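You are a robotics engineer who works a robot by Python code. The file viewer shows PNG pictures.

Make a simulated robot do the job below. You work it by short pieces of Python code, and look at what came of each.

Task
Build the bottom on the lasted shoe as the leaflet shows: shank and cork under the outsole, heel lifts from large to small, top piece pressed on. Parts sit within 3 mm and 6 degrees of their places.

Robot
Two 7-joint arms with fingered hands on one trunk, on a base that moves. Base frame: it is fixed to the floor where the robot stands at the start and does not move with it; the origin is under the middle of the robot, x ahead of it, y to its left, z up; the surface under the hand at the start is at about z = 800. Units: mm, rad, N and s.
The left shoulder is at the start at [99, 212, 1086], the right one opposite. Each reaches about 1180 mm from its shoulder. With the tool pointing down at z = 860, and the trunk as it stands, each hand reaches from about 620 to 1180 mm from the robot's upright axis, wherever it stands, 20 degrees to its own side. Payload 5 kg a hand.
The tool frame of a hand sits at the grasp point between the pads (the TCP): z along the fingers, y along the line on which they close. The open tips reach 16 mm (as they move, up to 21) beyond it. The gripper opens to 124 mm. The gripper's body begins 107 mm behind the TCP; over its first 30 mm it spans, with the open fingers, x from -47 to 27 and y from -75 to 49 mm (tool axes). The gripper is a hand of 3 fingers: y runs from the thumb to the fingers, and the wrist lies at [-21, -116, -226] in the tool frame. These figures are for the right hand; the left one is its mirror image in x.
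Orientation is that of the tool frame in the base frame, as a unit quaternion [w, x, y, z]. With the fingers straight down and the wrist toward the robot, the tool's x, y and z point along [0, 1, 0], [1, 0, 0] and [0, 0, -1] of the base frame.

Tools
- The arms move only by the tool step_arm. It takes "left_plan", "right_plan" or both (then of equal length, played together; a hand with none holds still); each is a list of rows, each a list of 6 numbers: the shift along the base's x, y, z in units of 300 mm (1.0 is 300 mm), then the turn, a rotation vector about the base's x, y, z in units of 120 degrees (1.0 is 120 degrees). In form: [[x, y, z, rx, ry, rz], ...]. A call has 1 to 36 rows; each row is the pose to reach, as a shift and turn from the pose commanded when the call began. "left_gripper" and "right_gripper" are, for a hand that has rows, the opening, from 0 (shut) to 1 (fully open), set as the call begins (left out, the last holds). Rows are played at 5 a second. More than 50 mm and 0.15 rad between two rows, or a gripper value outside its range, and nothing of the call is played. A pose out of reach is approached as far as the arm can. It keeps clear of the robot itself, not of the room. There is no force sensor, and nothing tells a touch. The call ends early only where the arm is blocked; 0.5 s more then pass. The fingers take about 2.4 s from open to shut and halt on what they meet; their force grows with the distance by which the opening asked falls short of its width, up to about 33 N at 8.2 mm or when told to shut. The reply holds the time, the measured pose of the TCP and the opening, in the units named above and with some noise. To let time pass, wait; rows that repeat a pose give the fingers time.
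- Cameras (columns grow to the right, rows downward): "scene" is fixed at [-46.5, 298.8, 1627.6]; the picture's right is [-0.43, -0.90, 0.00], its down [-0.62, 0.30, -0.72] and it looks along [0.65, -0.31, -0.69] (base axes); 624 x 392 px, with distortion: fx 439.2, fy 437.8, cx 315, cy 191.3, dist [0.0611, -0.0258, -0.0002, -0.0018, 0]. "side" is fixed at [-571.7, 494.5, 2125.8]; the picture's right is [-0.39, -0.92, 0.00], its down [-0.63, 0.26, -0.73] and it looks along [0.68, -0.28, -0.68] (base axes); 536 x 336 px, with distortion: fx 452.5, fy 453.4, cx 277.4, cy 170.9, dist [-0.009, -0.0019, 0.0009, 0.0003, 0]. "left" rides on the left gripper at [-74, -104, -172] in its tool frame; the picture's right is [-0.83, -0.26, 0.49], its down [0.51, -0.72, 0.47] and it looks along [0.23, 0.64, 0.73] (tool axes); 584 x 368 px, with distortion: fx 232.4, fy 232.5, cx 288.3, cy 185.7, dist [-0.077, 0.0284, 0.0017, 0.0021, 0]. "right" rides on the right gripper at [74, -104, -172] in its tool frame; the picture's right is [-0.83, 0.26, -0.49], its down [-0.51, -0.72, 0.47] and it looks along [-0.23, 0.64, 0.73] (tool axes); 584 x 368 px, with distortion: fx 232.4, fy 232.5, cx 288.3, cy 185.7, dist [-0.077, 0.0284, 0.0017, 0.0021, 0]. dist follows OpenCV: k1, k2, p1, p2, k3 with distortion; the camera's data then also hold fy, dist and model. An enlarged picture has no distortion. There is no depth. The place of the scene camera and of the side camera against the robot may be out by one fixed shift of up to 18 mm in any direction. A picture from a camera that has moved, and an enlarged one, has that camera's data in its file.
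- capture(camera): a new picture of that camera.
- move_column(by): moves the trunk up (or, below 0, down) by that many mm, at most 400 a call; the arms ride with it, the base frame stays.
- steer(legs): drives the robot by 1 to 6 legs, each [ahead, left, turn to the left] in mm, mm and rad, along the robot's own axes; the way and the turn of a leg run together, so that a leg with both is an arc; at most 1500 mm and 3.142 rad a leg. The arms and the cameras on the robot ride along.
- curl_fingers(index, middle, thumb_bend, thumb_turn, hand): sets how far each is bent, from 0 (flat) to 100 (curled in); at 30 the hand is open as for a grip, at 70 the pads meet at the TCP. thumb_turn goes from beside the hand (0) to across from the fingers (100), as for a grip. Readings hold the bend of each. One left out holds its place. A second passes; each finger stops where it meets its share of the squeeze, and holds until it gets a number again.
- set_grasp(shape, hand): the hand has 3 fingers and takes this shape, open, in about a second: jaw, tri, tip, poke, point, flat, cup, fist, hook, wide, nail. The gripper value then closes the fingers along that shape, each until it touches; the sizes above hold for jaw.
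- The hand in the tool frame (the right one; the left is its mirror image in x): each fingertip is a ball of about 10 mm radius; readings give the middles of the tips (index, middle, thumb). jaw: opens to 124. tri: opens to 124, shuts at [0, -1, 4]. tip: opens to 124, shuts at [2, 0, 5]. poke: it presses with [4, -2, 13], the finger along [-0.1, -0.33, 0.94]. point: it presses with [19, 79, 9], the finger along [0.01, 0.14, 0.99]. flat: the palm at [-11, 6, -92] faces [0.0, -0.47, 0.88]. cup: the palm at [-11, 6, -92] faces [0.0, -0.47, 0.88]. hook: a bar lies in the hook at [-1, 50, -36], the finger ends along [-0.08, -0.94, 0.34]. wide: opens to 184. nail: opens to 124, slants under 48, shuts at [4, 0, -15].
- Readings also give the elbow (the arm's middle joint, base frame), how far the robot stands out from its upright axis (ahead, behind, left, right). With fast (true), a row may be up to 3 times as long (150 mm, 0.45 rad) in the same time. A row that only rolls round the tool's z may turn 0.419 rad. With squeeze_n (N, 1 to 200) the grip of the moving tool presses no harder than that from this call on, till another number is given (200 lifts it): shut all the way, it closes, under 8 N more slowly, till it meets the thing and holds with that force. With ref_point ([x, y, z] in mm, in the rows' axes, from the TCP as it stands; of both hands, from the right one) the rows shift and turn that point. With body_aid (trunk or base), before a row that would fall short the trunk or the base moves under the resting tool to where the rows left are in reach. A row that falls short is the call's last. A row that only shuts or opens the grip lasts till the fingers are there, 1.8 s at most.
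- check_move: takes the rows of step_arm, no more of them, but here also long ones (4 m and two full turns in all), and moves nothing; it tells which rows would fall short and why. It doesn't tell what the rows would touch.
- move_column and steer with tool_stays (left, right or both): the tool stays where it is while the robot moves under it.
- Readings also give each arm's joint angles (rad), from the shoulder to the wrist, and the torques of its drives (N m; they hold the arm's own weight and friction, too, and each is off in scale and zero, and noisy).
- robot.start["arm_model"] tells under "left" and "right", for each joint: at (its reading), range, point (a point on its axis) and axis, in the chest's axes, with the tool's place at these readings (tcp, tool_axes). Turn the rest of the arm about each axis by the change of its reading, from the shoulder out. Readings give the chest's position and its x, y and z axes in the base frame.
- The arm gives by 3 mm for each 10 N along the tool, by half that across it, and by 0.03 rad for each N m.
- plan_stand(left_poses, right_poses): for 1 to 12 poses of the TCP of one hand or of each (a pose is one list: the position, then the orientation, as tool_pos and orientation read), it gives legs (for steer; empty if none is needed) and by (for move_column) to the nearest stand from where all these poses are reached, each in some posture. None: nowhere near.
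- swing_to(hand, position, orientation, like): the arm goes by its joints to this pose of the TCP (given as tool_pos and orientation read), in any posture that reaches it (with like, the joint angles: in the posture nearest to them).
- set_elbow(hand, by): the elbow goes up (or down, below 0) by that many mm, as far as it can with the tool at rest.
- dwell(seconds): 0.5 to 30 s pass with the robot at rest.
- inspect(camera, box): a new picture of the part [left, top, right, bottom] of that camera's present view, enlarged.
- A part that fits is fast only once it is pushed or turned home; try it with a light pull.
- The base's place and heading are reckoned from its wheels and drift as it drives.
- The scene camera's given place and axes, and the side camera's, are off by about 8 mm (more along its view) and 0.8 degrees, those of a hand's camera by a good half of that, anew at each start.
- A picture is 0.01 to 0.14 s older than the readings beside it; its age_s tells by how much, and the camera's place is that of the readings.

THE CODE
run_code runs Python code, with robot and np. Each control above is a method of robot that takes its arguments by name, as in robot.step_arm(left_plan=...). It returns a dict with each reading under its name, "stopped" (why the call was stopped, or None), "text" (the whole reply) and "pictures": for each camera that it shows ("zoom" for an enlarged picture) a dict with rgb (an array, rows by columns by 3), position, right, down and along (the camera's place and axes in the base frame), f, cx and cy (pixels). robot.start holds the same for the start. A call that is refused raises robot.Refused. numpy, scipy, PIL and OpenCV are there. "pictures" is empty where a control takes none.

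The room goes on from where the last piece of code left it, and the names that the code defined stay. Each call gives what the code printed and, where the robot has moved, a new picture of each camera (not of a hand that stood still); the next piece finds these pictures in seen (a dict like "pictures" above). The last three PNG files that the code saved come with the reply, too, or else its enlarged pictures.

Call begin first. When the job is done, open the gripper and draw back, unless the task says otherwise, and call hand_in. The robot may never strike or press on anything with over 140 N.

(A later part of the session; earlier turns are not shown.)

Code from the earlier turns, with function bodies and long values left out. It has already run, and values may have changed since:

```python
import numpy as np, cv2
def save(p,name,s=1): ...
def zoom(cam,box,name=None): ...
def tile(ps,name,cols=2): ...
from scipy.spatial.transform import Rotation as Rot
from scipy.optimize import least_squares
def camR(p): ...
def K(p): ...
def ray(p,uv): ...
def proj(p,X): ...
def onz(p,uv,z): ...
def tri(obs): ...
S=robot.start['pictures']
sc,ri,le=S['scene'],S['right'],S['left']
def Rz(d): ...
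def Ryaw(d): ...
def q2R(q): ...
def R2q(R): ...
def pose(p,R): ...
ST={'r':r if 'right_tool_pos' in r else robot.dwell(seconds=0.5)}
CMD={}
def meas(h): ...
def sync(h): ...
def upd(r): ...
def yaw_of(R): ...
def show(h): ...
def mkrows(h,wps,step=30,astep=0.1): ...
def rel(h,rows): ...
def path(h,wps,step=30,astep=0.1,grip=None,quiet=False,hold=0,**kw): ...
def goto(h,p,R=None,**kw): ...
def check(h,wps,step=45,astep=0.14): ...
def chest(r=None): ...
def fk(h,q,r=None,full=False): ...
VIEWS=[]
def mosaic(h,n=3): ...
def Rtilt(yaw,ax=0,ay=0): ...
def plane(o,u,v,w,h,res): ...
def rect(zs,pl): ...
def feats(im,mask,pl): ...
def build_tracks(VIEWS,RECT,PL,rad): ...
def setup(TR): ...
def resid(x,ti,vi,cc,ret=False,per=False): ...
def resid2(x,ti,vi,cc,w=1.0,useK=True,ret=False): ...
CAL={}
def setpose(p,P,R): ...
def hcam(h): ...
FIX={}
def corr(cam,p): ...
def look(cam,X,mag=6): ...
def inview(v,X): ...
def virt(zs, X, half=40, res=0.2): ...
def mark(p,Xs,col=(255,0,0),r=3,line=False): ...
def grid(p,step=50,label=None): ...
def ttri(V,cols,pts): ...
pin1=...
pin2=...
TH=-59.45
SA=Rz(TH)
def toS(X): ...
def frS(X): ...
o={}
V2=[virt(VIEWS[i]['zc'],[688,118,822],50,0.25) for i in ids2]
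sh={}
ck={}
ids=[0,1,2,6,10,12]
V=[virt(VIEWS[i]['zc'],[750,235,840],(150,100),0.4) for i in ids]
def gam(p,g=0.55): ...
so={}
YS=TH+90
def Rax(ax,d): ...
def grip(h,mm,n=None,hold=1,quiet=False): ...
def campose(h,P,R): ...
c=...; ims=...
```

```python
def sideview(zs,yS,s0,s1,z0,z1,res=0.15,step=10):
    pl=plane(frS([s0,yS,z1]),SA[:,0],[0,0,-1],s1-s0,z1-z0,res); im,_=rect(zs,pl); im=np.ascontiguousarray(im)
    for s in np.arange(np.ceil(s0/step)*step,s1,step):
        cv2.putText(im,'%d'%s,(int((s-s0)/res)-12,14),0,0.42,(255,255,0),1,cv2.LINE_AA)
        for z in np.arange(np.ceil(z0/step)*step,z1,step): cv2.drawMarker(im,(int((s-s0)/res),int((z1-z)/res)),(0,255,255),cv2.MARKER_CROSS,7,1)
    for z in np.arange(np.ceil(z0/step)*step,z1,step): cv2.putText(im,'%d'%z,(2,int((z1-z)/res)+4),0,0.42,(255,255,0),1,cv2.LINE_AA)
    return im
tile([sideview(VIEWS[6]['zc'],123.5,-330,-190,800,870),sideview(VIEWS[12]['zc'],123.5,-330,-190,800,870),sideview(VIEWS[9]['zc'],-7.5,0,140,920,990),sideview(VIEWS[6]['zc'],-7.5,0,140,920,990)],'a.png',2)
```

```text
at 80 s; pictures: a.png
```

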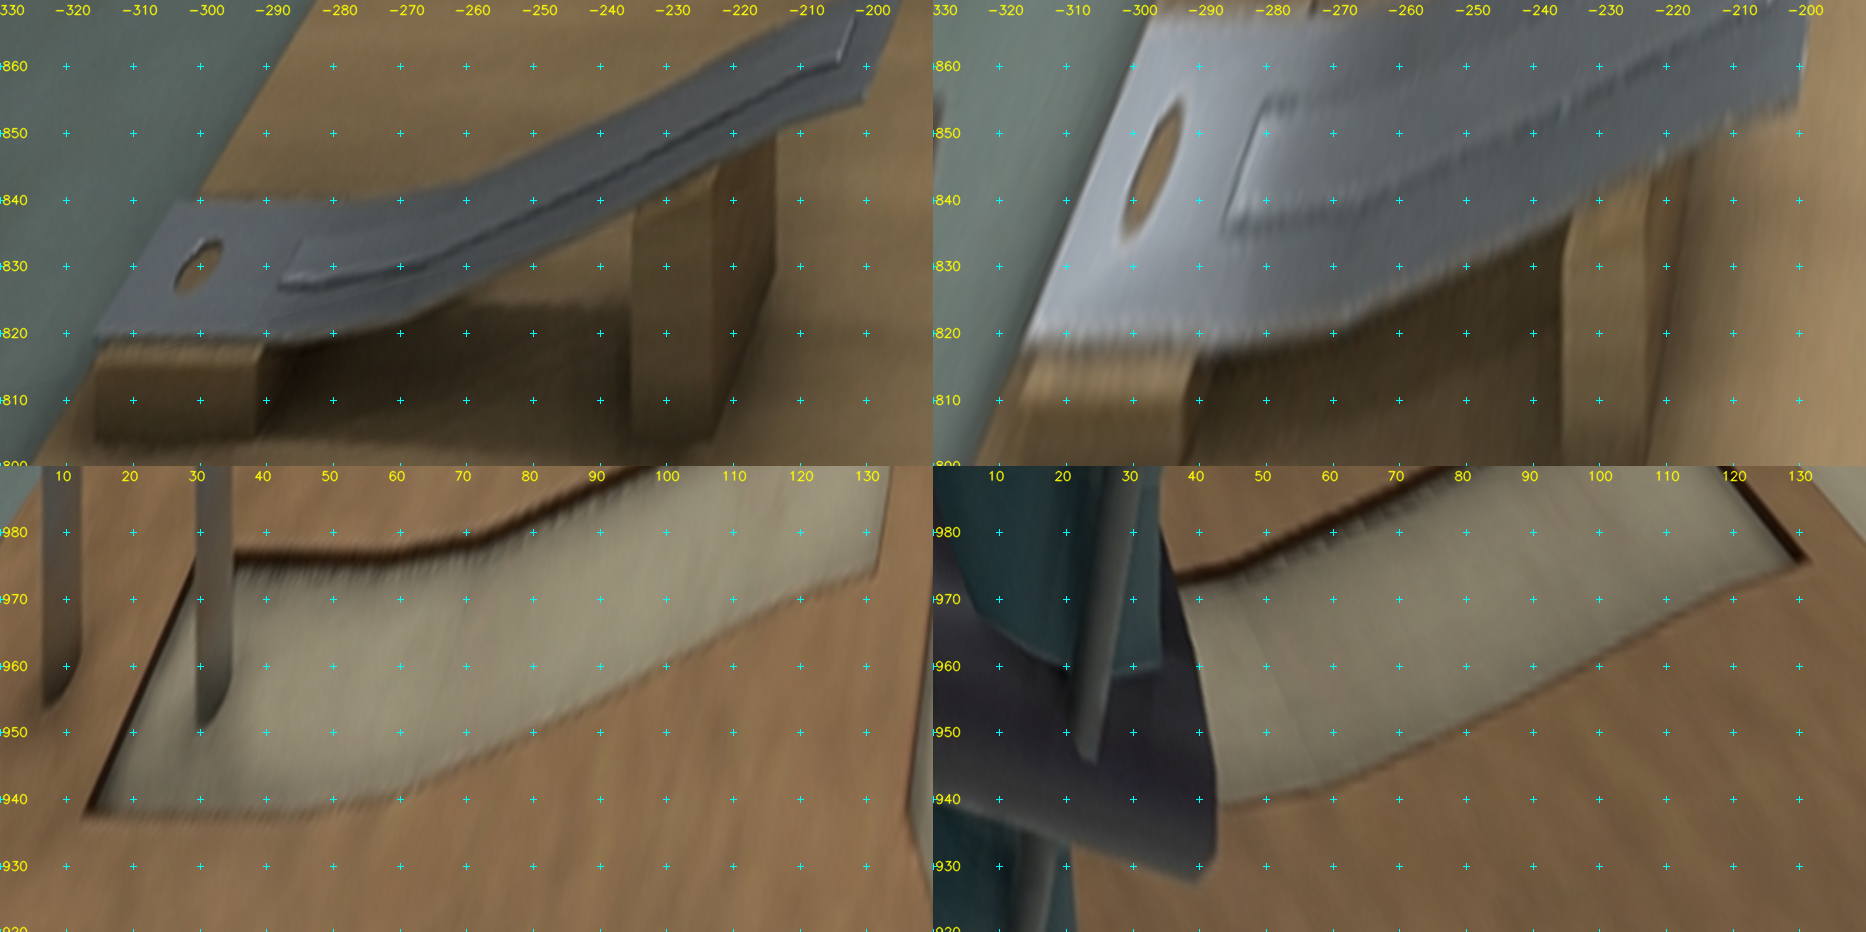

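```python
upd(robot.set_grasp(shape='jaw',hand='right')); grip('right',34)
LP=([480,540,1130],Ryaw(-25))
c=check('left',[([600,300,1100],Rtilt(-45,-10,0)),LP])
if 'every row' in c['text']: path('left',[([600,300,1100],Rtilt(-45,-10,0)),LP])
Rsh=Rtilt(YS,0,-26)
Psh=frS([-258,129.8,827.0])-6.3*Rsh[:,2]
wp=[([620,100,1060],Rtilt(YS,0,-15)),(Psh+[0,0,130],Rsh),(Psh-45*Rsh[:,2],Rsh)]
c=check('right',wp+[(Psh,Rsh)])
print(Psh)
```

```text
opening 33.1 tips [[8.6, 25.1, 4.8], [-15.7, 26.0, 5.0], [0.6, -25.7, 2.8]] bend [60.0, 60.0, 59.0, 100.0] None
every row is in reach
left fingertips at the last pose, as now bent (base frame): [[541.0, 502.0, 1126.0], [552.0, 524.0, 1125.0], [415.0, 570.0, 1128.0]]
left pos [ 478.8  539.9 1130.5] yaw -24.9 z [ 0. -0. -1.] open 123.8 err [-1.2 -0.1  0.5] q [-0.01  1.4   1.43  2.    1.85 -1.68 -0.05] elb [74.8, 689.8, 1044.4] stop None
every row is in reach
right fingertips at the last pose, as now bent (base frame): [[623.0, 270.0, 825.0], [635.0, 252.0, 835.0], [580.0, 237.0, 829.0]]
[604.14 253.24 832.66]
at 87 s; pictures: scene, right, left, side
```

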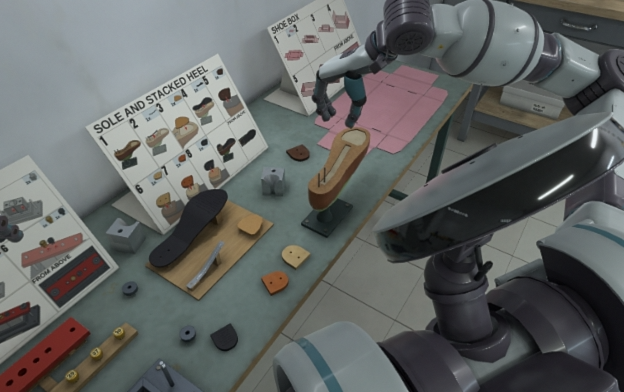

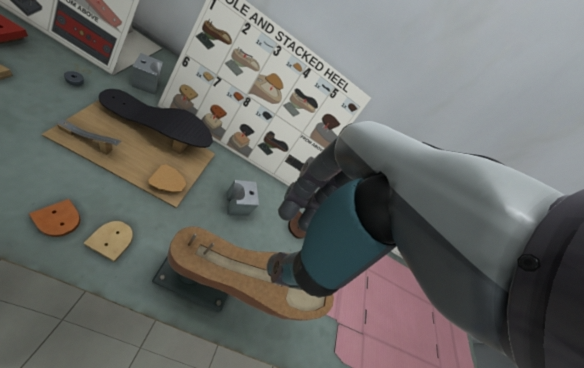

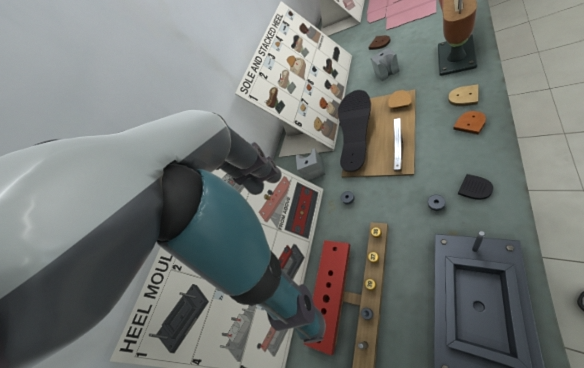

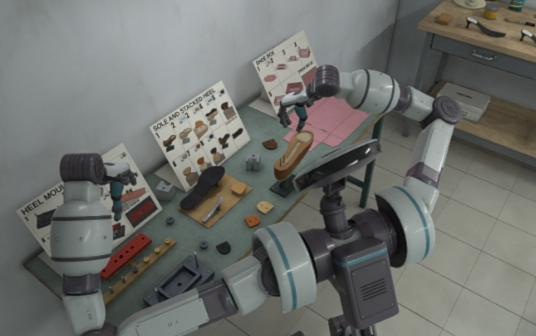

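```python
def ortho(zs,c,z,half=45,res=0.2,th=0):
    A=Rz(th); hw,hh=(half,half) if np.isscalar(half) else half
    pl=plane(np.array([c[0],c[1],z])-hw*A[:,0]+hh*A[:,1],A[:,0],-A[:,1],2*hw,2*hh,res)
    im,m=rect(zs,pl); return dict(rgb=im,pl=pl)
def opt(o,uv):
    pl=o['pl'];uv=np.array(uv,float).reshape(-1,2);return pl['o']+pl['res']*(uv[:,:1]*pl['u']+uv[:,1:]*pl['v'])
vL=dict(zc=[look('left',[440,265,808],5)]); 
sets={'tan':([562,56,811],[2,8,10,14]),'orange':([514,123,811],[2,6,10,14]),'dark':([912,-114,811],[9,10,13,14]),'top':([440,262,808],[1,2,8,15])}
VV=[];lab=[]
for k,(c,ids) in sets.items():
    for i in ids: VV.append(virt(VIEWS[i]['zc'],c,45,0.2));lab.append(f'{k} {i}')
tile([grid(gam(p,0.7),50,l) for p,l in zip(VV,lab)],'a.png',4)
```

```text
at 87 s; pictures: a.png
```

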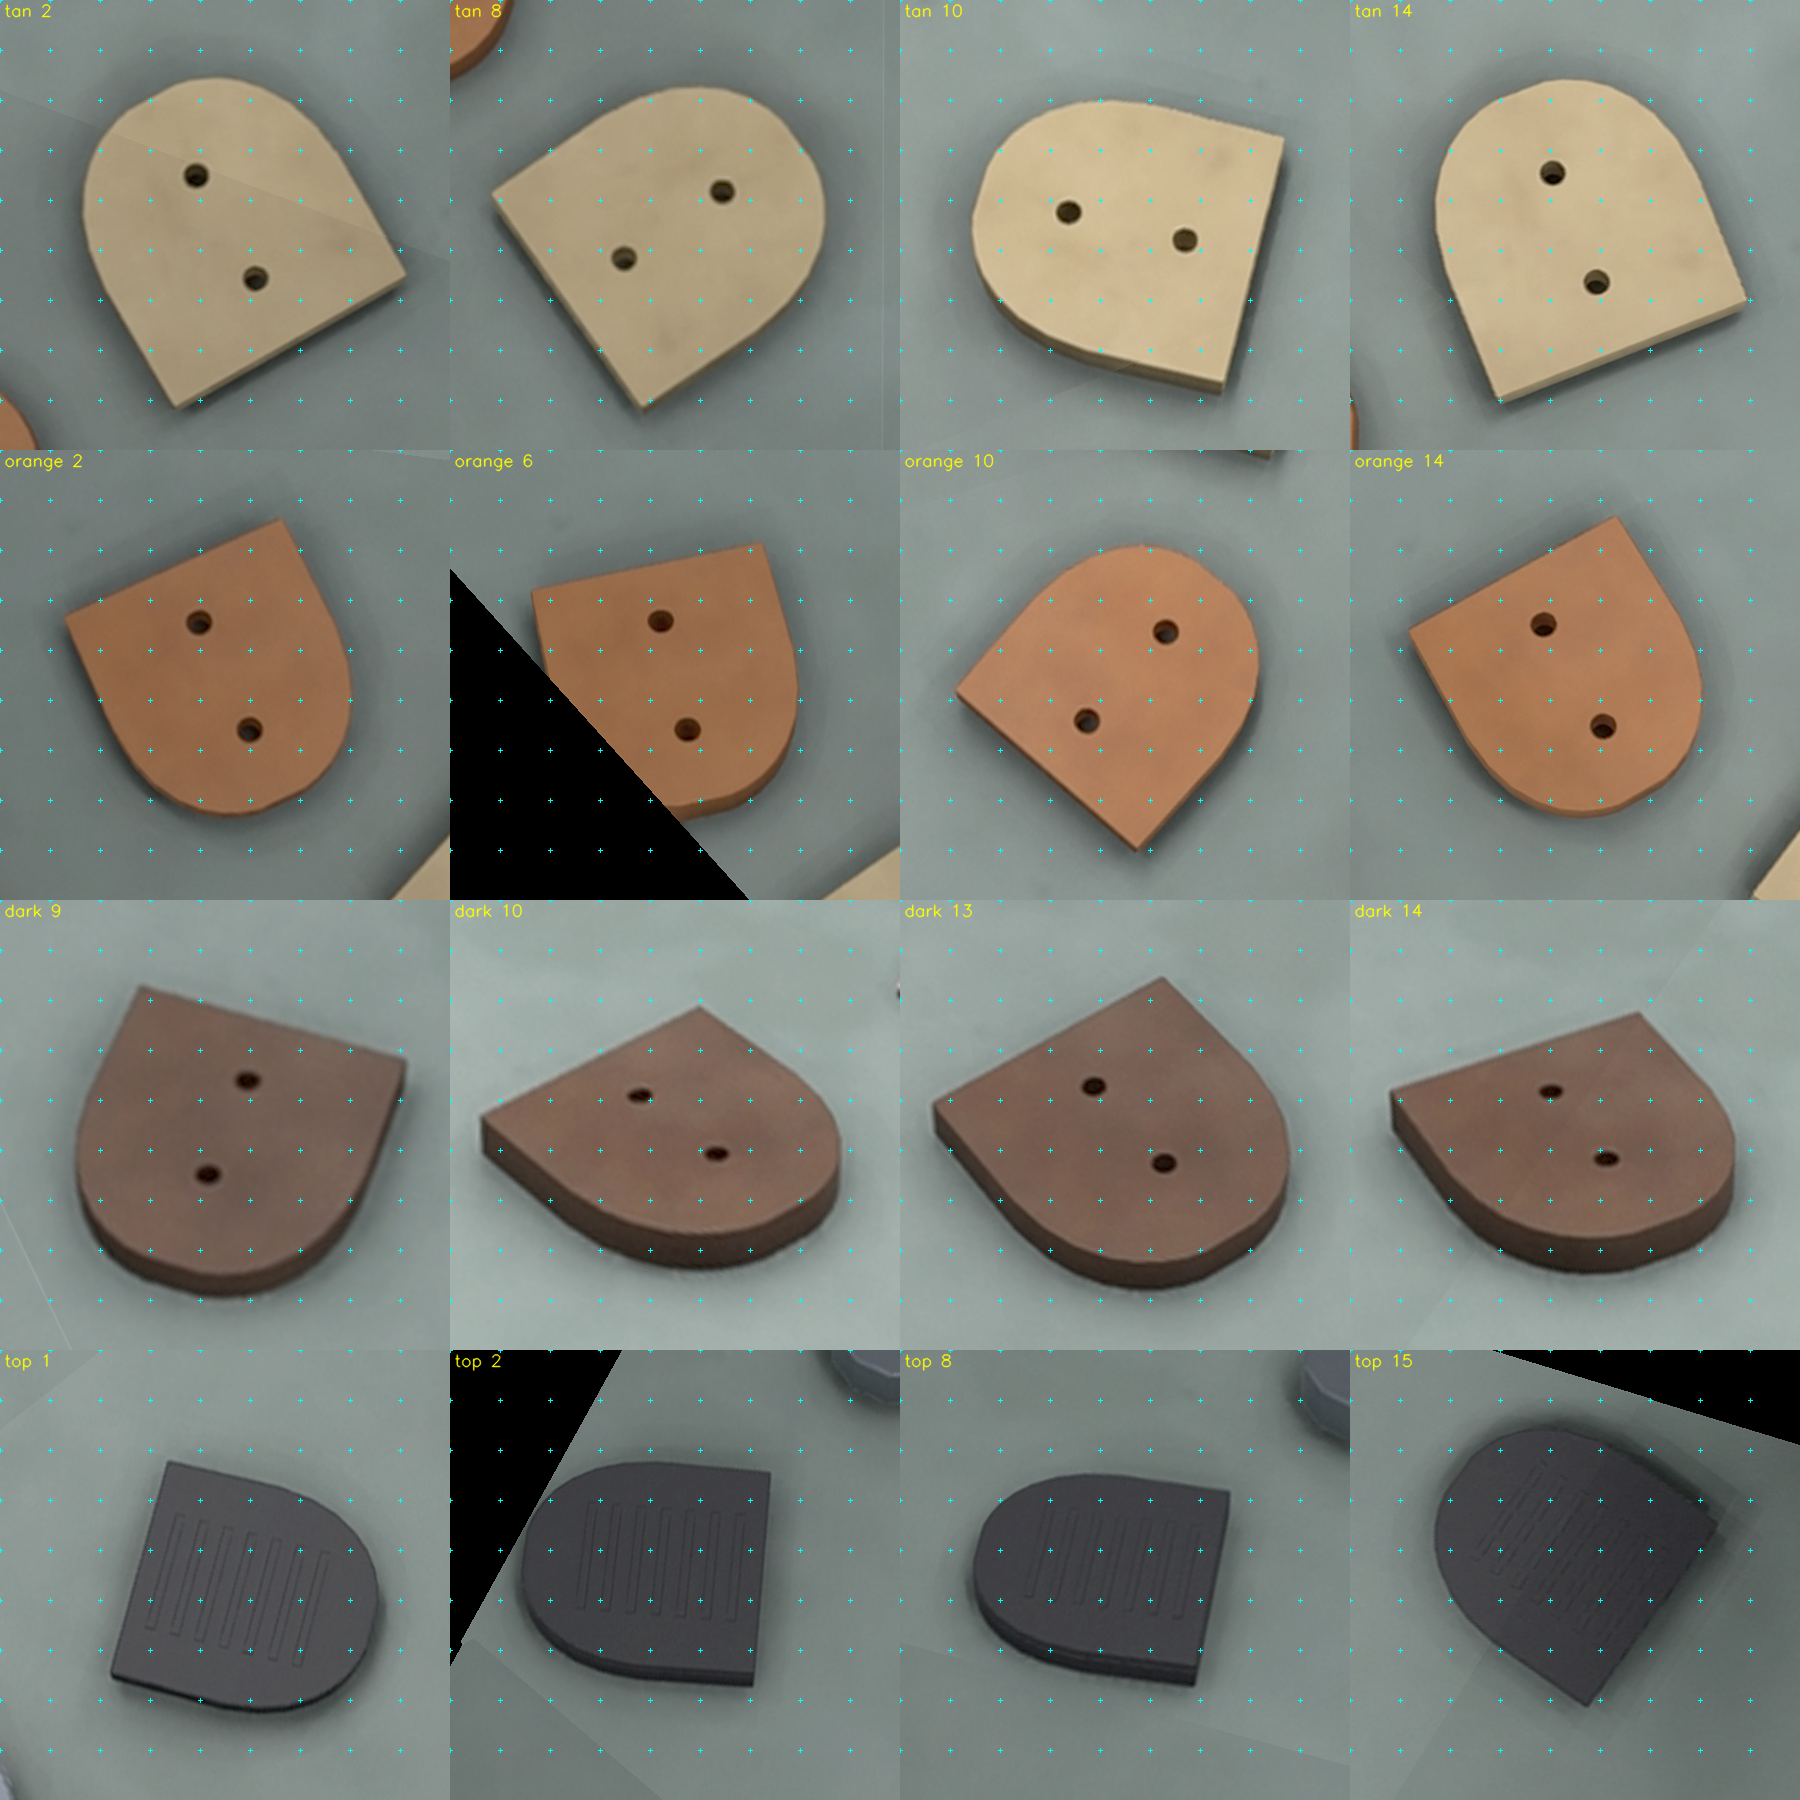

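```python
LF={}
def T4(p): 
    X_,e_=ttri(VV,4,p); print('  ',X_,e_); return X_
LF['tan']=dict(h1=T4([(196,175),(722,191),(1068,212),(1552,172)]),h2=T4([(255,278),(624,258),(1185,240),(1596,282)]),cl=T4([(406,274),(643,406),(1284,138),(1746,299)]),cr=T4([(176,405),(492,193),(1224,383),(1499,397)]))
LF['orange']=dict(h1=T4([(249,729),(687,729),(1165,632),(1603,726)]),h2=T4([(199,622),(660,621),(1087,720),(1543,624)]),cl=T4([(65,617),(531,591),(1136,848),(1409,631)]),cr=T4([(281,518),(763,542),(956,690),(1617,516)]))
LF['dark']=dict(h1=T4([(208,1174),(716,1153),(1164,1163),(1606,1159)]),h2=T4([(247,1080),(640,1095),(1094,1086),(1551,1091)]),cl=T4([(140,985),(480,1114),(933,1102),(1390,1090)]),cr=T4([(407,1060),(700,1006),(1163,977),(1639,1011)]))
LF['top']=dict(cl=T4([(111,1671),(771,1473),(1231,1492),(1717,1525)]),cr=T4([(168,1462),(754,1672),(1198,1666),(1588,1706)]))
for k,d in LF.items():
    m=(d['cl']+d['cr'])/2; e_=d['cl']-d['cr']; th=np.degrees(np.arctan2(e_[1],e_[0]))-90; d['th']=th; d['m']=m; d['w']=np.linalg.norm(e_)
    print(k,'th %.1f w %.1f'%(th,d['w']),'mid',m, *([ (d[h_]-m)@Rz(th) for h_ in ('h1','h2')] if 'h1' in d else []))
print('dark bottom',ttri(VV,4,[(482,1151),(935,1131),(1392,1128)]))
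print('top bottom',ttri(VV,4,[(752,1687),(1194,1686),(110,1676)]))
PP=[pin1,pin2,sh['hole'][0],so['h1'][0],so['h2'][0],LF['tan']['h1'],LF['tan']['h2'],LF['orange']['h1'],LF['orange']['h2'],LF['dark']['h1'],LF['dark']['h2'],LF['top']['cl'],o['gfl'][0],o['gfr'][0]]
ZS=[look('scene',c,6) for c in ([640,-60,965],[630,310,825],[540,90,811],[912,-114,811],[440,262,808],[715,-180,975])]
tile([grid(mark(gam(z,0.7),PP)) for z in ZS],'a.png',3)
```

```text
[572.44  61.32 811.36] [0.2, 0.0, 0.1, 0.1]
   [550.79  50.84 811.35] [0.1, 0.1, 0.1, 0.2]
   [549.72  20.86 810.88] [0.2, 0.3, 0.2, 0.2]
   [526.55  68.32 810.35] [0.4, 0.4, 0.4, 0.1]
   [514.57 111.16 811.22] [0.1, 0.0, 0.0, 0.1]
   [512.77 134.89 811.64] [0.1, 0.1, 0.0, 0.2]
   [487.92 145.71 810.47] [0.3, 0.1, 0.1, 0.1]
   [535.96 149.15 811.09] [0.0, 0.3, 0.4, 0.1]
   [ 900.03 -116.08  810.96] [0.0, 0.1, 0.1, 0.1]
   [ 923.73 -113.23  811.16] [0.0, 0.1, 0.1, 0.0]
   [935.81 -82.91 811.06] [0.1, 0.2, 0.1, 0.1]
   [ 942.76 -140.04  810.7 ] [0.1, 0.1, 0.2, 0.2]
   [453.27 289.11 808.4 ] [0.4, 0.1, 0.4, 0.2]
   [460.27 245.25 807.84] [0.4, 0.1, 0.5, 0.1]
tan th -154.0 w 52.8 mid [538.13  44.59 810.62] [-38.17   0.02   0.74] [-14.12  -0.07   0.73]
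orange th -265.9 w 48.2 mid [511.94 147.43 810.78] [-36.36  -0.03   0.44] [-12.56   0.06   0.86]
dark th 6.9 w 57.6 mid [ 939.29 -111.48  810.88] [-39.52   0.18   0.08] [-15.66   0.14   0.28]
top th 9.1 w 44.4 mid [456.77 267.18 808.12]
dark bottom (array([936.09, -83.  , 801.1 ]), [0.2, 0.0, 0.2])
top bottom (array([455.1 , 277.16, 746.88]), [8.1, 7.1, 6.1])
at 87 s; pictures: a.png
```

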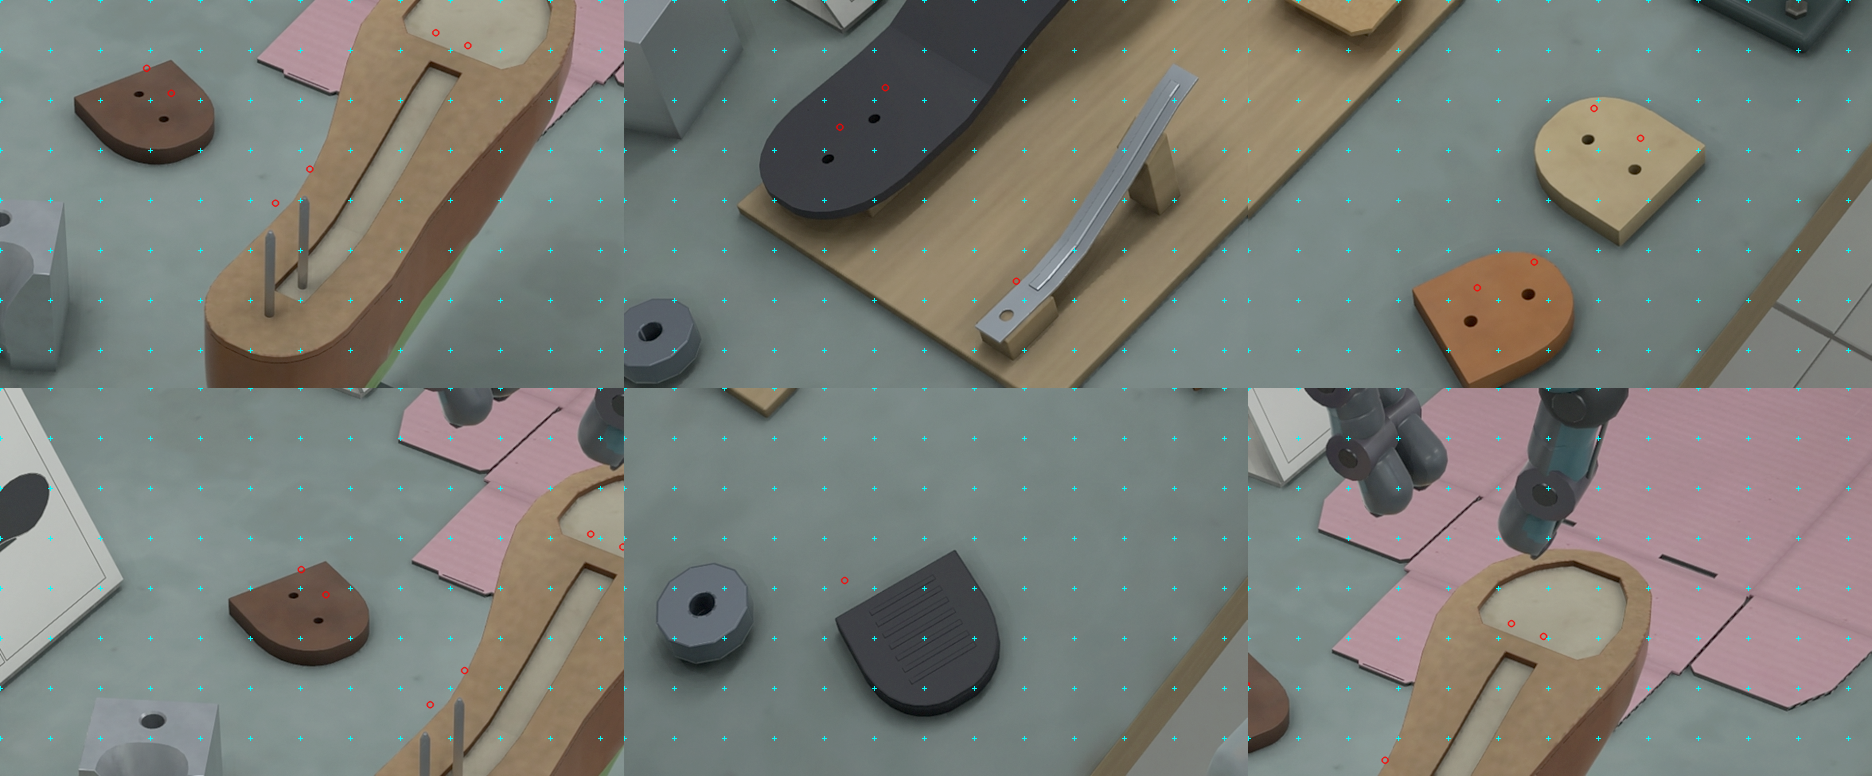

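```python
obs=[(pin1,(270,234)),(pin2,(304.5,199.5)),(sh['hole'][0]-[0,0,1.2],(1006,315)),(so['h1'][0],(827.5,158.5)),(so['h2'][0],(874,118.5)),(LF['tan']['h1'],(1588,139)),(LF['tan']['h2'],(1634.5,169)),(LF['orange']['h1'],(1528,294)),(LF['orange']['h2'],(1470.5,321)),(LF['dark']['h1'],(163.5,119)),(LF['dark']['h2'],(138.5,94)),(LF['top']['cl'],(835,619)),(LF['top']['cr'],(955,550)),(o['gfl'][0],(430,61)),(o['gfr'][0],(462,74))]
H_,W_=ZS[0]['rgb'].shape[:2]
def fres(x):
    P=sc['position']+x[:3];R=camR(sc)@Rot.from_rotvec(x[3:]/1000).as_matrix();r=[]
    for X_,(a_,b_) in obs:
        z=ZS[int(b_//H_)*3+int(a_//W_)];r+=list(proj(setpose(z,P,R),X_)[0]-[a_%W_,b_%H_])
    return np.r_[r,x[:3]*0.02]
s=least_squares(fres,np.zeros(6));print(s.x,s.fun)
FIX['scene']=(sc['position']+s.x[:3],camR(sc)@Rot.from_rotvec(s.x[3:]/1000).as_matrix())
path('right',wp,step=25)
upd(robot.dwell(seconds=0.5))
shp=np.array([frS([s_,y_,z_]) for s_,y_,z_ in [(-316,123.5,819),(-287,123.5,819),(-270,123.5,822.5),(-250,123.5,831.8),(-220,123.5,847.3),(-200.2,123.5,855.6),(-200.2,136.3,855.6),(-220,136.3,847.3),(-250,136.3,831.8),(-270,136.3,822.5),(-287,136.3,819),(-316,136.3,819),(-316,123.5,819)]])
z1=look('right',frS([-262,130,830]),2.5);z2=look('left',frS([-262,130,840]),6);z3=look('scene',frS([-262,130,840]),6)
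tile([mark(z,shp,line=True) for z in (z1,z2,z3)],'a.png',2)
```

```text
[ 7.85  1.26  1.76  5.85  6.45 -0.81] [ 0.37 -1.04  0.17 -0.91  0.84  1.04  0.8  -0.22  0.22 -0.19 -0.78  0.3  -0.49  0.44 -0.51  0.69 -0.21 -0.24 -0.45  0.09 -0.2  -0.17  0.46 -0.91 -0.86  0.76
  0.18  0.25  0.34  0.15  0.16  0.03  0.04]
right pos [592.7 268.  873.9] yaw 30.3 z [ 0.22 -0.38 -0.9 ] open 34.2 err [-1.41 -2.23  0.79] q [ 2.33 -0.07 -1.66  1.87 -2.21  1.72 -1.91] elb [570.9, -145.1, 1137.1] stop None
at 93 s; pictures: scene, right, side, a.png
```

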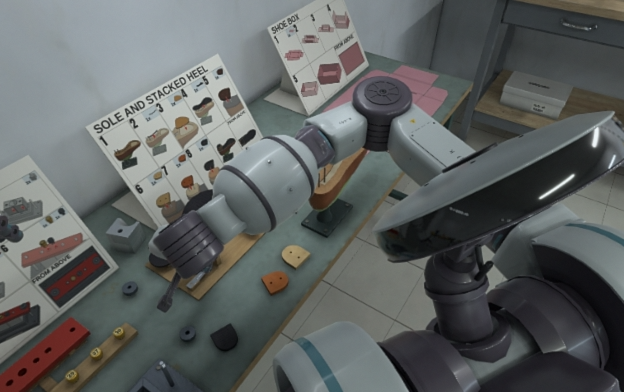

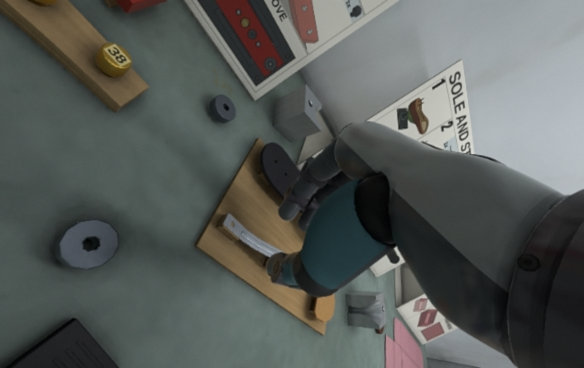

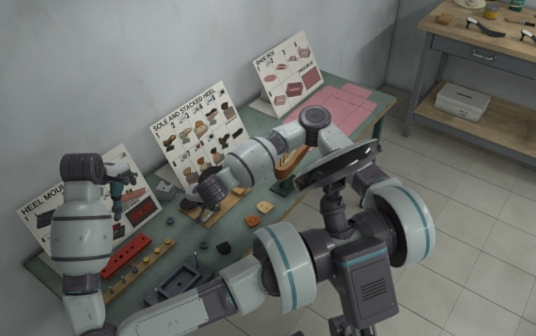

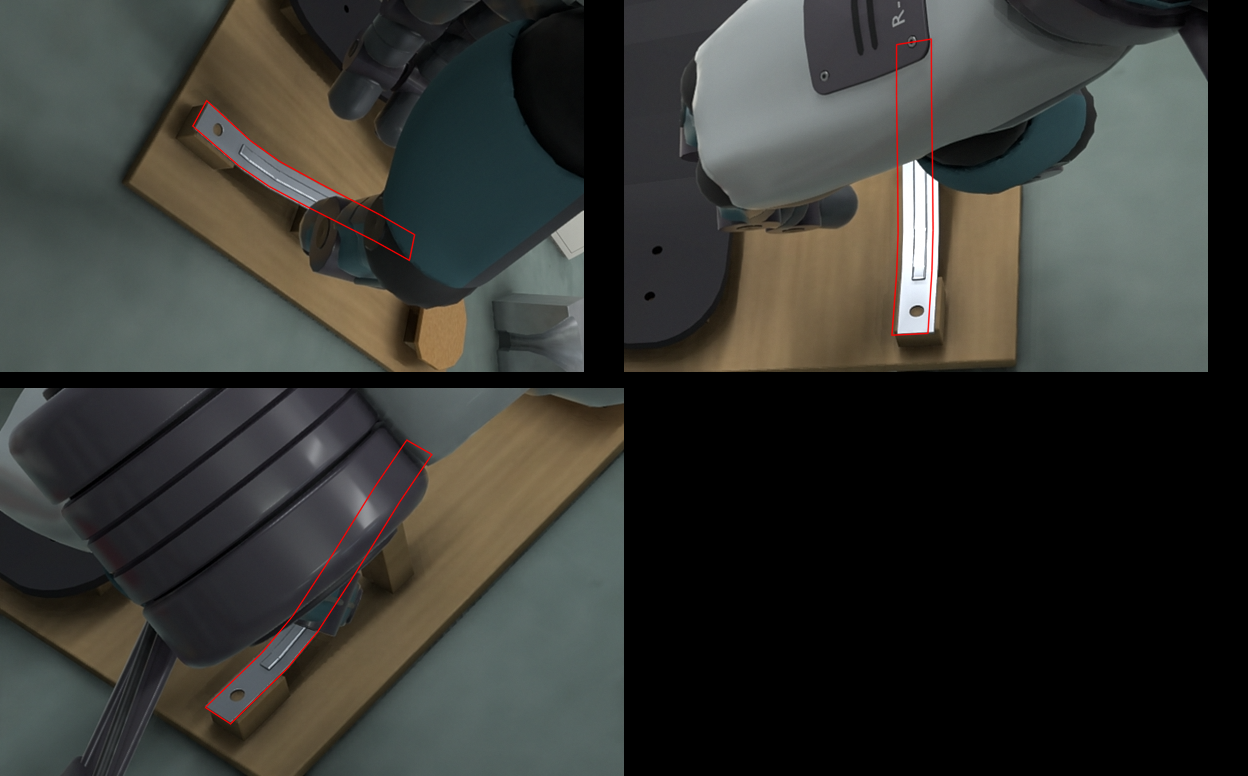

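```python
def servo(h,P,R,n=3,tol=0.35,atol=0.003,step=10,quiet=False):
    P=np.array(P,float)
    for i in range(n):
        p,Rm=meas(h); d=P-p; rv=Rot.from_matrix(R@Rm.T).as_rotvec()
        if np.linalg.norm(d)<tol and np.linalg.norm(rv)<atol: break
        ok=goto(h,CMD[h][0]+d,Rot.from_rotvec(rv).as_matrix()@CMD[h][1],step=step,quiet=True,hold=1)
        if not ok: return False
    p,Rm=meas(h)
    if not quiet: print('servo',h,'err(S)',(p-P)@SA,'rot(S) mrad',Rot.from_matrix(Rm@R.T).as_rotvec()@SA*1000,'open',ST['r'][h+'_opening'])
    return True
def tips(h):
    P,R=meas(h);return P+np.array(ST['r'][h+'_fingertips'])@R.T
servo('right',Psh-15*Rsh[:,2],Rsh)
servo('right',Psh,Rsh)
print(toS(tips('right')))
z1=look('right',frS([-268,130,830]),3);z2=look('left',frS([-262,130,840]),6)
tile([mark(z,shp,line=True) for z in (z1,z2)],'a.png',2)
```

```text
servo right err(S) [-0.48  0.17 -1.94] rot(S) mrad [-0.13  0.11 -4.54] open 34.2
servo right err(S) [ 0.05 -0.19 -0.36] rot(S) mrad [ 0.84 -1.58 -4.32] open 34.2
[[-266.25  156.34  824.54]
 [-244.2   156.54  835.  ]
 [-258.58  101.7   828.81]]
at 97 s; pictures: scene, right, side, a.png
```

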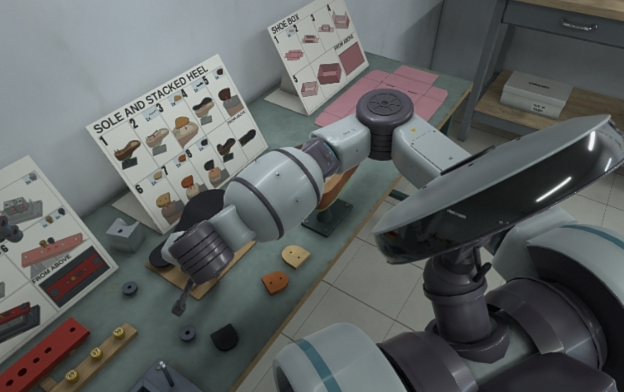

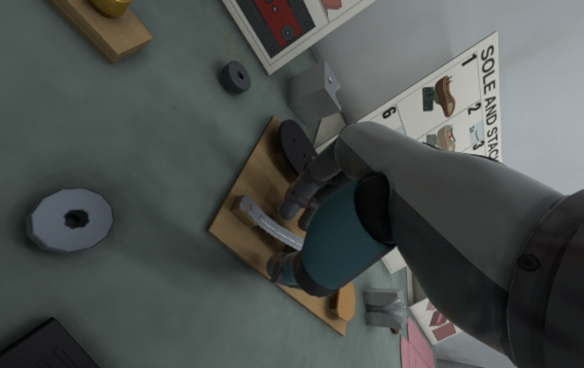

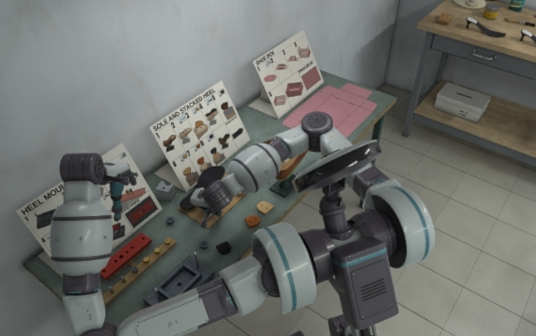

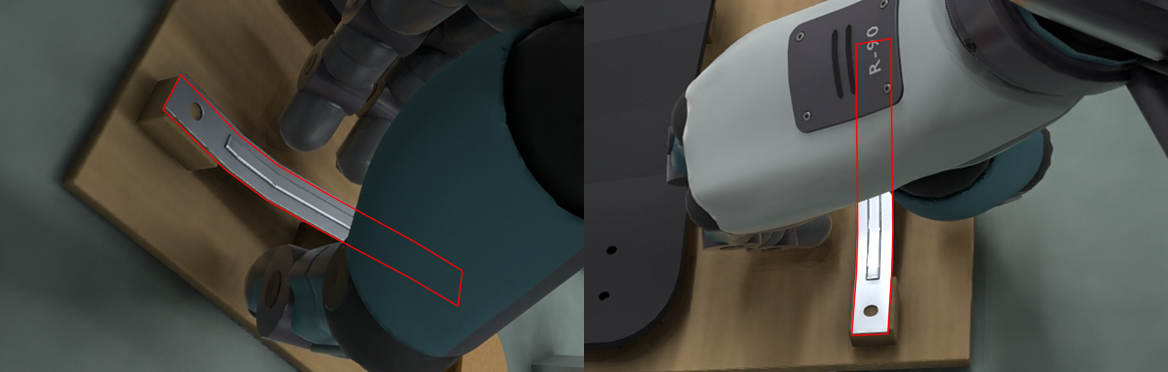

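```python
grip('right',20); grip('right',0,n=6,hold=1); upd(robot.dwell(seconds=1.5)); print(ST['r']['right_opening'],toS(tips('right')))
z1=look('right',frS([-272,130,828]),4);z2=look('left',frS([-272,130,835]),6)
tile([mark(z,shp,line=True) for z in (z1,z2)],'a.png',2)
```

```text
opening 18.9 tips [[8.1, 19.4, 4.2], [-15.8, 18.7, 4.7], [-0.2, -21.3, 3.9]] bend [63.0, 64.0, 64.0, 100.0] None
opening 9.1 tips [[8.6, 14.3, 4.7], [-16.0, 14.0, 4.7], [0.9, -16.0, 2.5]] bend [67.0, 67.0, 67.0, 100.0] None
9.1 [[-266.22  143.89  824.41]
 [-244.13  143.48  835.23]
 [-260.4   113.56  829.75]]
at 101 s; pictures: scene, right, side, a.png
```

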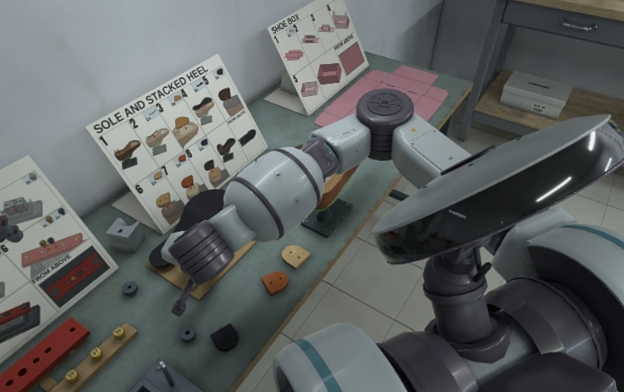

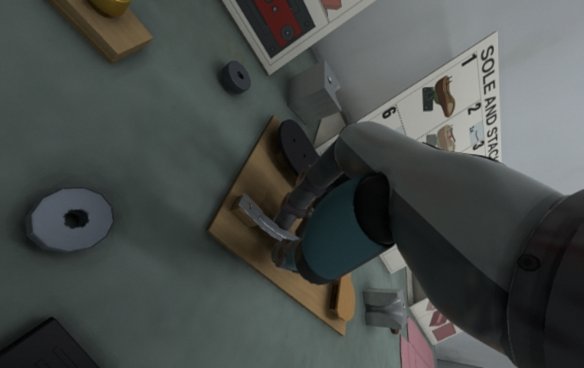

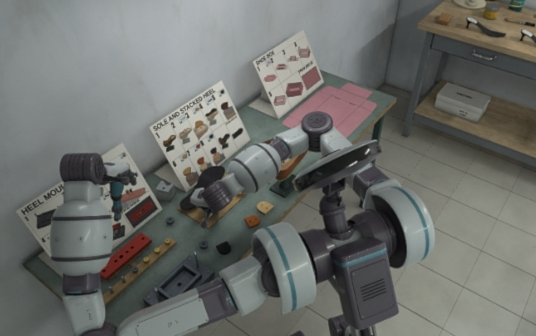

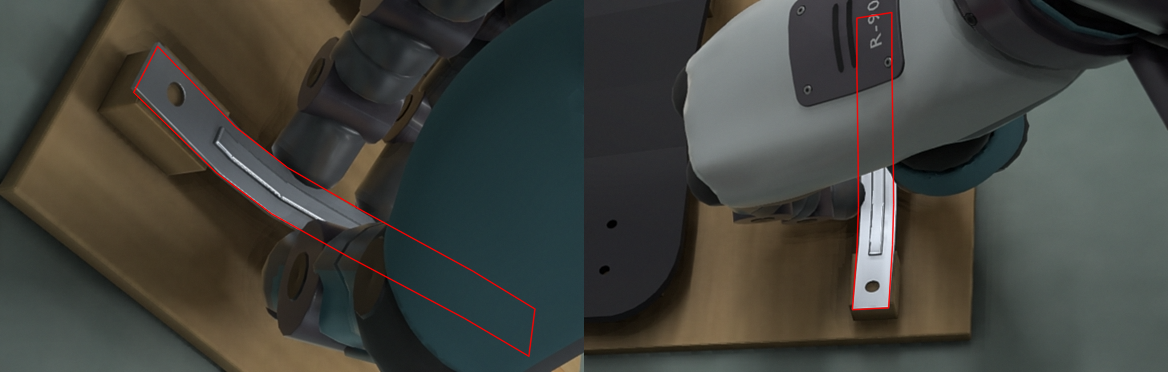

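```python
Pg,Rg=meas('right')
shp_t=(shp-Pg)@Rg
goto('right',CMD['right'][0]+[0,0,25],step=5)
upd(robot.dwell(seconds=0.5))
def held(h,pts): 
    P,R=meas(h);return P+np.array(pts)@R.T
c_=held('right',shp_t)
z1=look('right',c_[1],4);z2=look('left',c_[1],6)
tile([mark(z,c_,line=True) for z in (z1,z2)],'a.png',2)
```

```text
right pos [606.6 252.9 857.3] yaw 30.4 z [ 0.22 -0.38 -0.9 ] open 9.1 err [ 1.58 -1.16  0.07] q [ 2.3  -0.03 -1.66  1.89 -2.24  1.72 -1.93] elb [575.5, -163.7, 1117.1] stop None
at 103 s; pictures: scene, right, side, a.png
```

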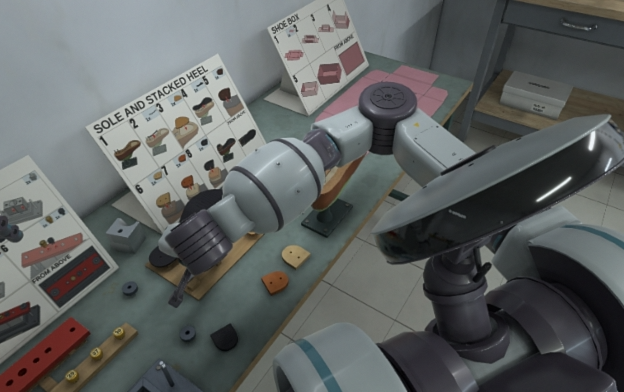

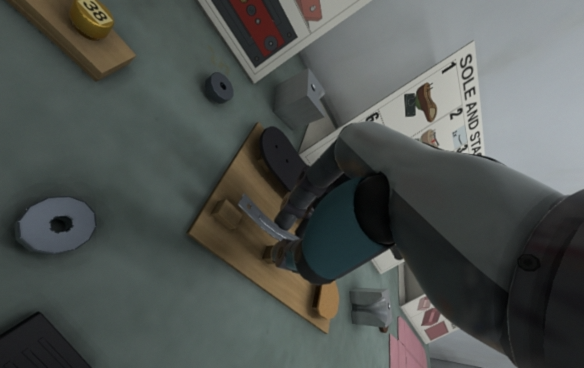

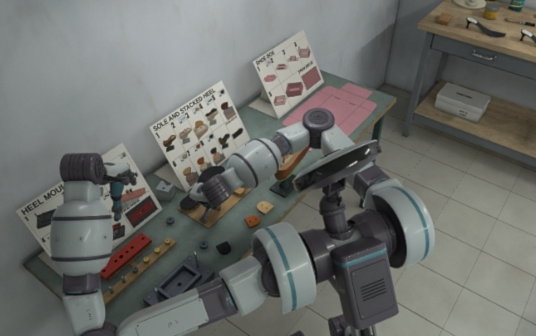

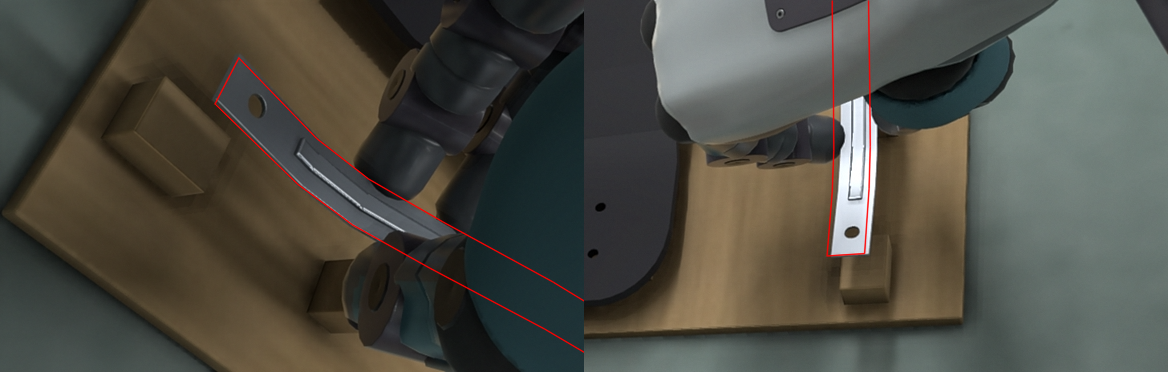

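```python
Ph=frS(toS(Pg)+[330,-129.8,0]);Ph[2]=1025
p0=CMD['right'][0]
wp=[([p0[0],p0[1],960],Rsh),([615,150,1040],Rsh),([Ph[0],Ph[1],1040],Rsh),(Ph,Rsh)]
c=check('right',wp)
if 'every row' in c['text']: path('right',wp,step=18)
OBS=([690,135,1020],Rtilt(-57,-28,0))
wl=[([600,330,1090],Rtilt(-48,-15,0)),OBS]
c=check('left',wl)
if 'every row' in c['text']: path('left',wl)
upd(robot.dwell(seconds=0.5))
c_=held('right',shp_t)
z1=look('right',c_[1],4);z2=look('left',c_[2],6);z3=look('scene',c_[2],6)
tile([mark(mark(z,c_,line=True),[pin1,pin2]) for z in (z1,z2,z3)],'a.png',2)
```

```text
every row is in reach
right fingertips at the last pose, as now bent (base frame): [[668.0, -86.0, 1016.0], [680.0, -105.0, 1027.0], [646.0, -107.0, 1022.0]]
right pos [ 660.6  -97.6 1025.3] yaw 30.4 z [ 0.22 -0.38 -0.9 ] open 0.1 err [ 0.65 -0.43  0.3 ] q [ 2.5   0.78 -1.49  2.25 -2.    1.58 -2.37] elb [451.1, -520.2, 1187.6] stop None
every row is in reach
left fingertips at the last pose, as now bent (base frame): [[718.0, 76.0, 1050.0], [740.0, 88.0, 1050.0], [656.0, 187.0, 985.0]]
left pos [ 690.7  134.7 1021.9] yaw -57.0 z [ 0.26 -0.39 -0.88] open 123.8 err [ 0.7 -0.3  1.9] q [-0.4   1.96  1.13  2.12  2.01 -0.41 -0.26] elb [288.4, 644.5, 1178.7] stop None
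at 114 s; pictures: scene, right, left, side, a.png
```

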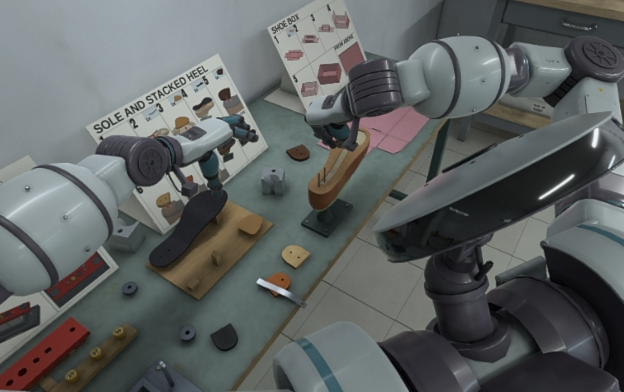

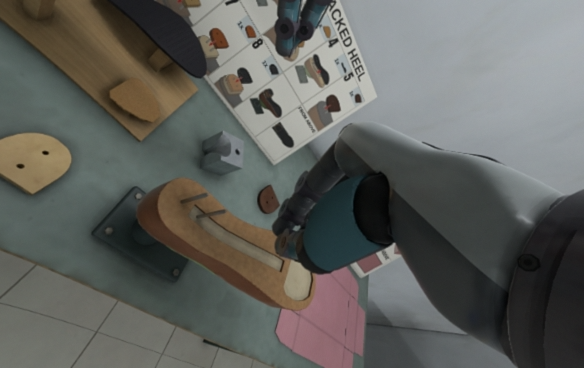

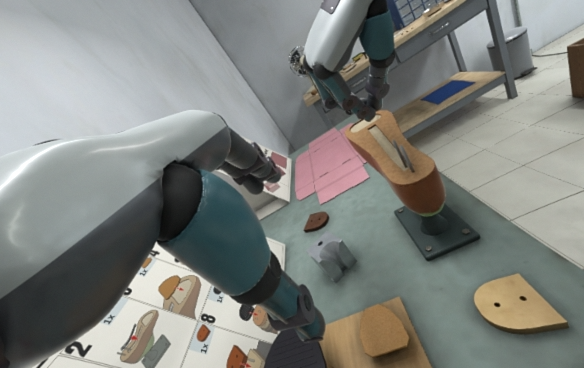

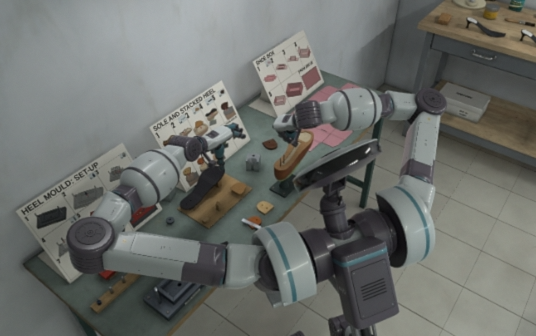

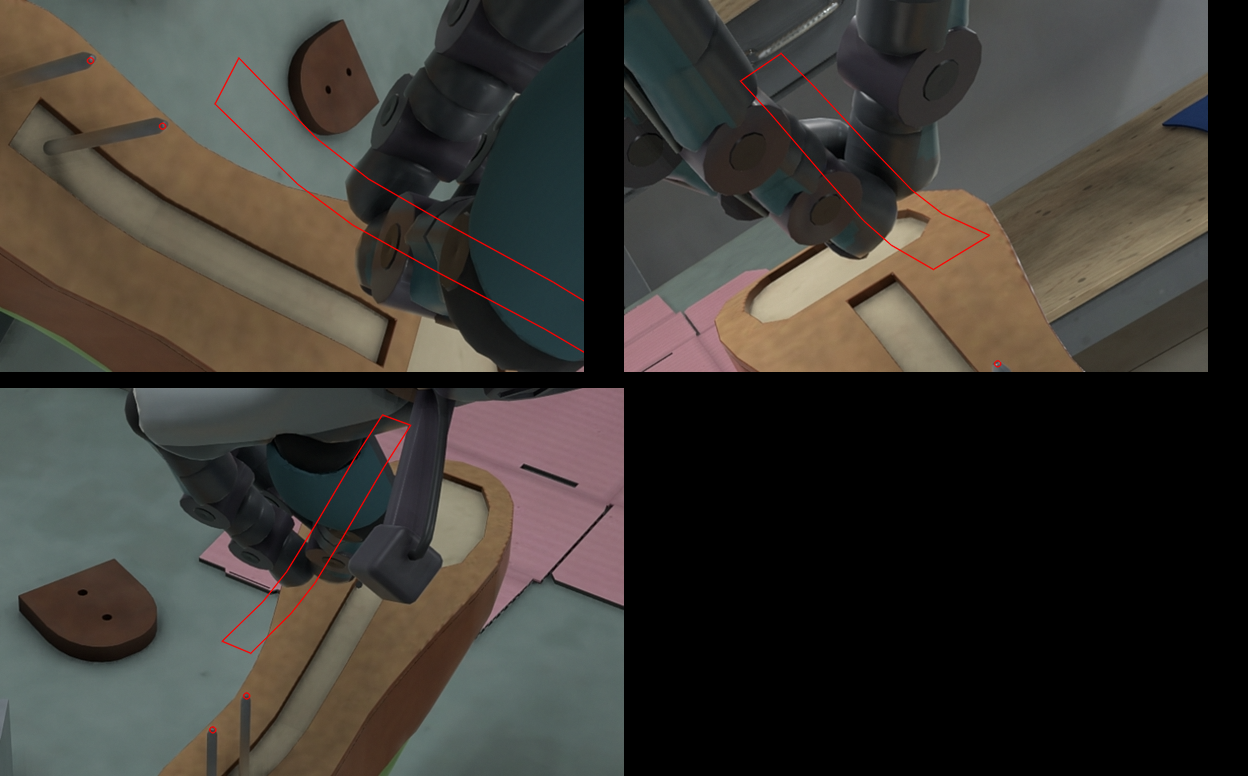

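```python
X_=onz(corr('scene',sc),[(282,292)],815)[0];print(X_,toS(X_))
z3=look('scene',X_,6)
grip('right',124,n=200,quiet=True)
goto('right',[660,-140,1100],Rtilt(YS,0,0))
p,R=[600,200,1000],Rtilt(-30,15,0)
cp=campose('left',p,R);print(cp['position'],proj(cp,X_))
c=check('left',[(p,R)])
if 'every row' in c['text']: goto('left',p,R)
upd(robot.dwell(seconds=0.5))
z2=look('left',X_,3);z1=look('right',X_,4)
tile([z3,z2,z1],'a.png',2)
```

```text
[477.86 122.91 815.  ] [-212.71  -45.19  815.  ]
right pos [ 658.9 -141.4 1099.9] yaw 30.6 z [ 0.01  0.   -1.  ] open 118.4 err [-1.1 -1.4 -0.1] q [ 2.44  0.98 -1.29  2.08 -1.58  1.39 -2.52] elb [386.4, -589.9, 1162.8] stop None
[ 515.92  163.31 1186.  ] [[435.87 245.04]]
every row is in reach
left fingertips at the last pose, as now bent (base frame): [[654.0, 158.0, 978.0], [667.0, 180.0, 977.0], [540.0, 235.0, 1017.0]]
left pos [ 599.6  200.5 1000.2] yaw -29.9 z [-0.22  0.13 -0.97] open 123.8 err [-0.4  0.5  0.2] q [-0.04  2.16  0.9   2.17  1.82 -1.09  0.53] elb [294.8, 596.8, 1299.3] stop None
at 123 s; pictures: scene, right, left, side, a.png
```

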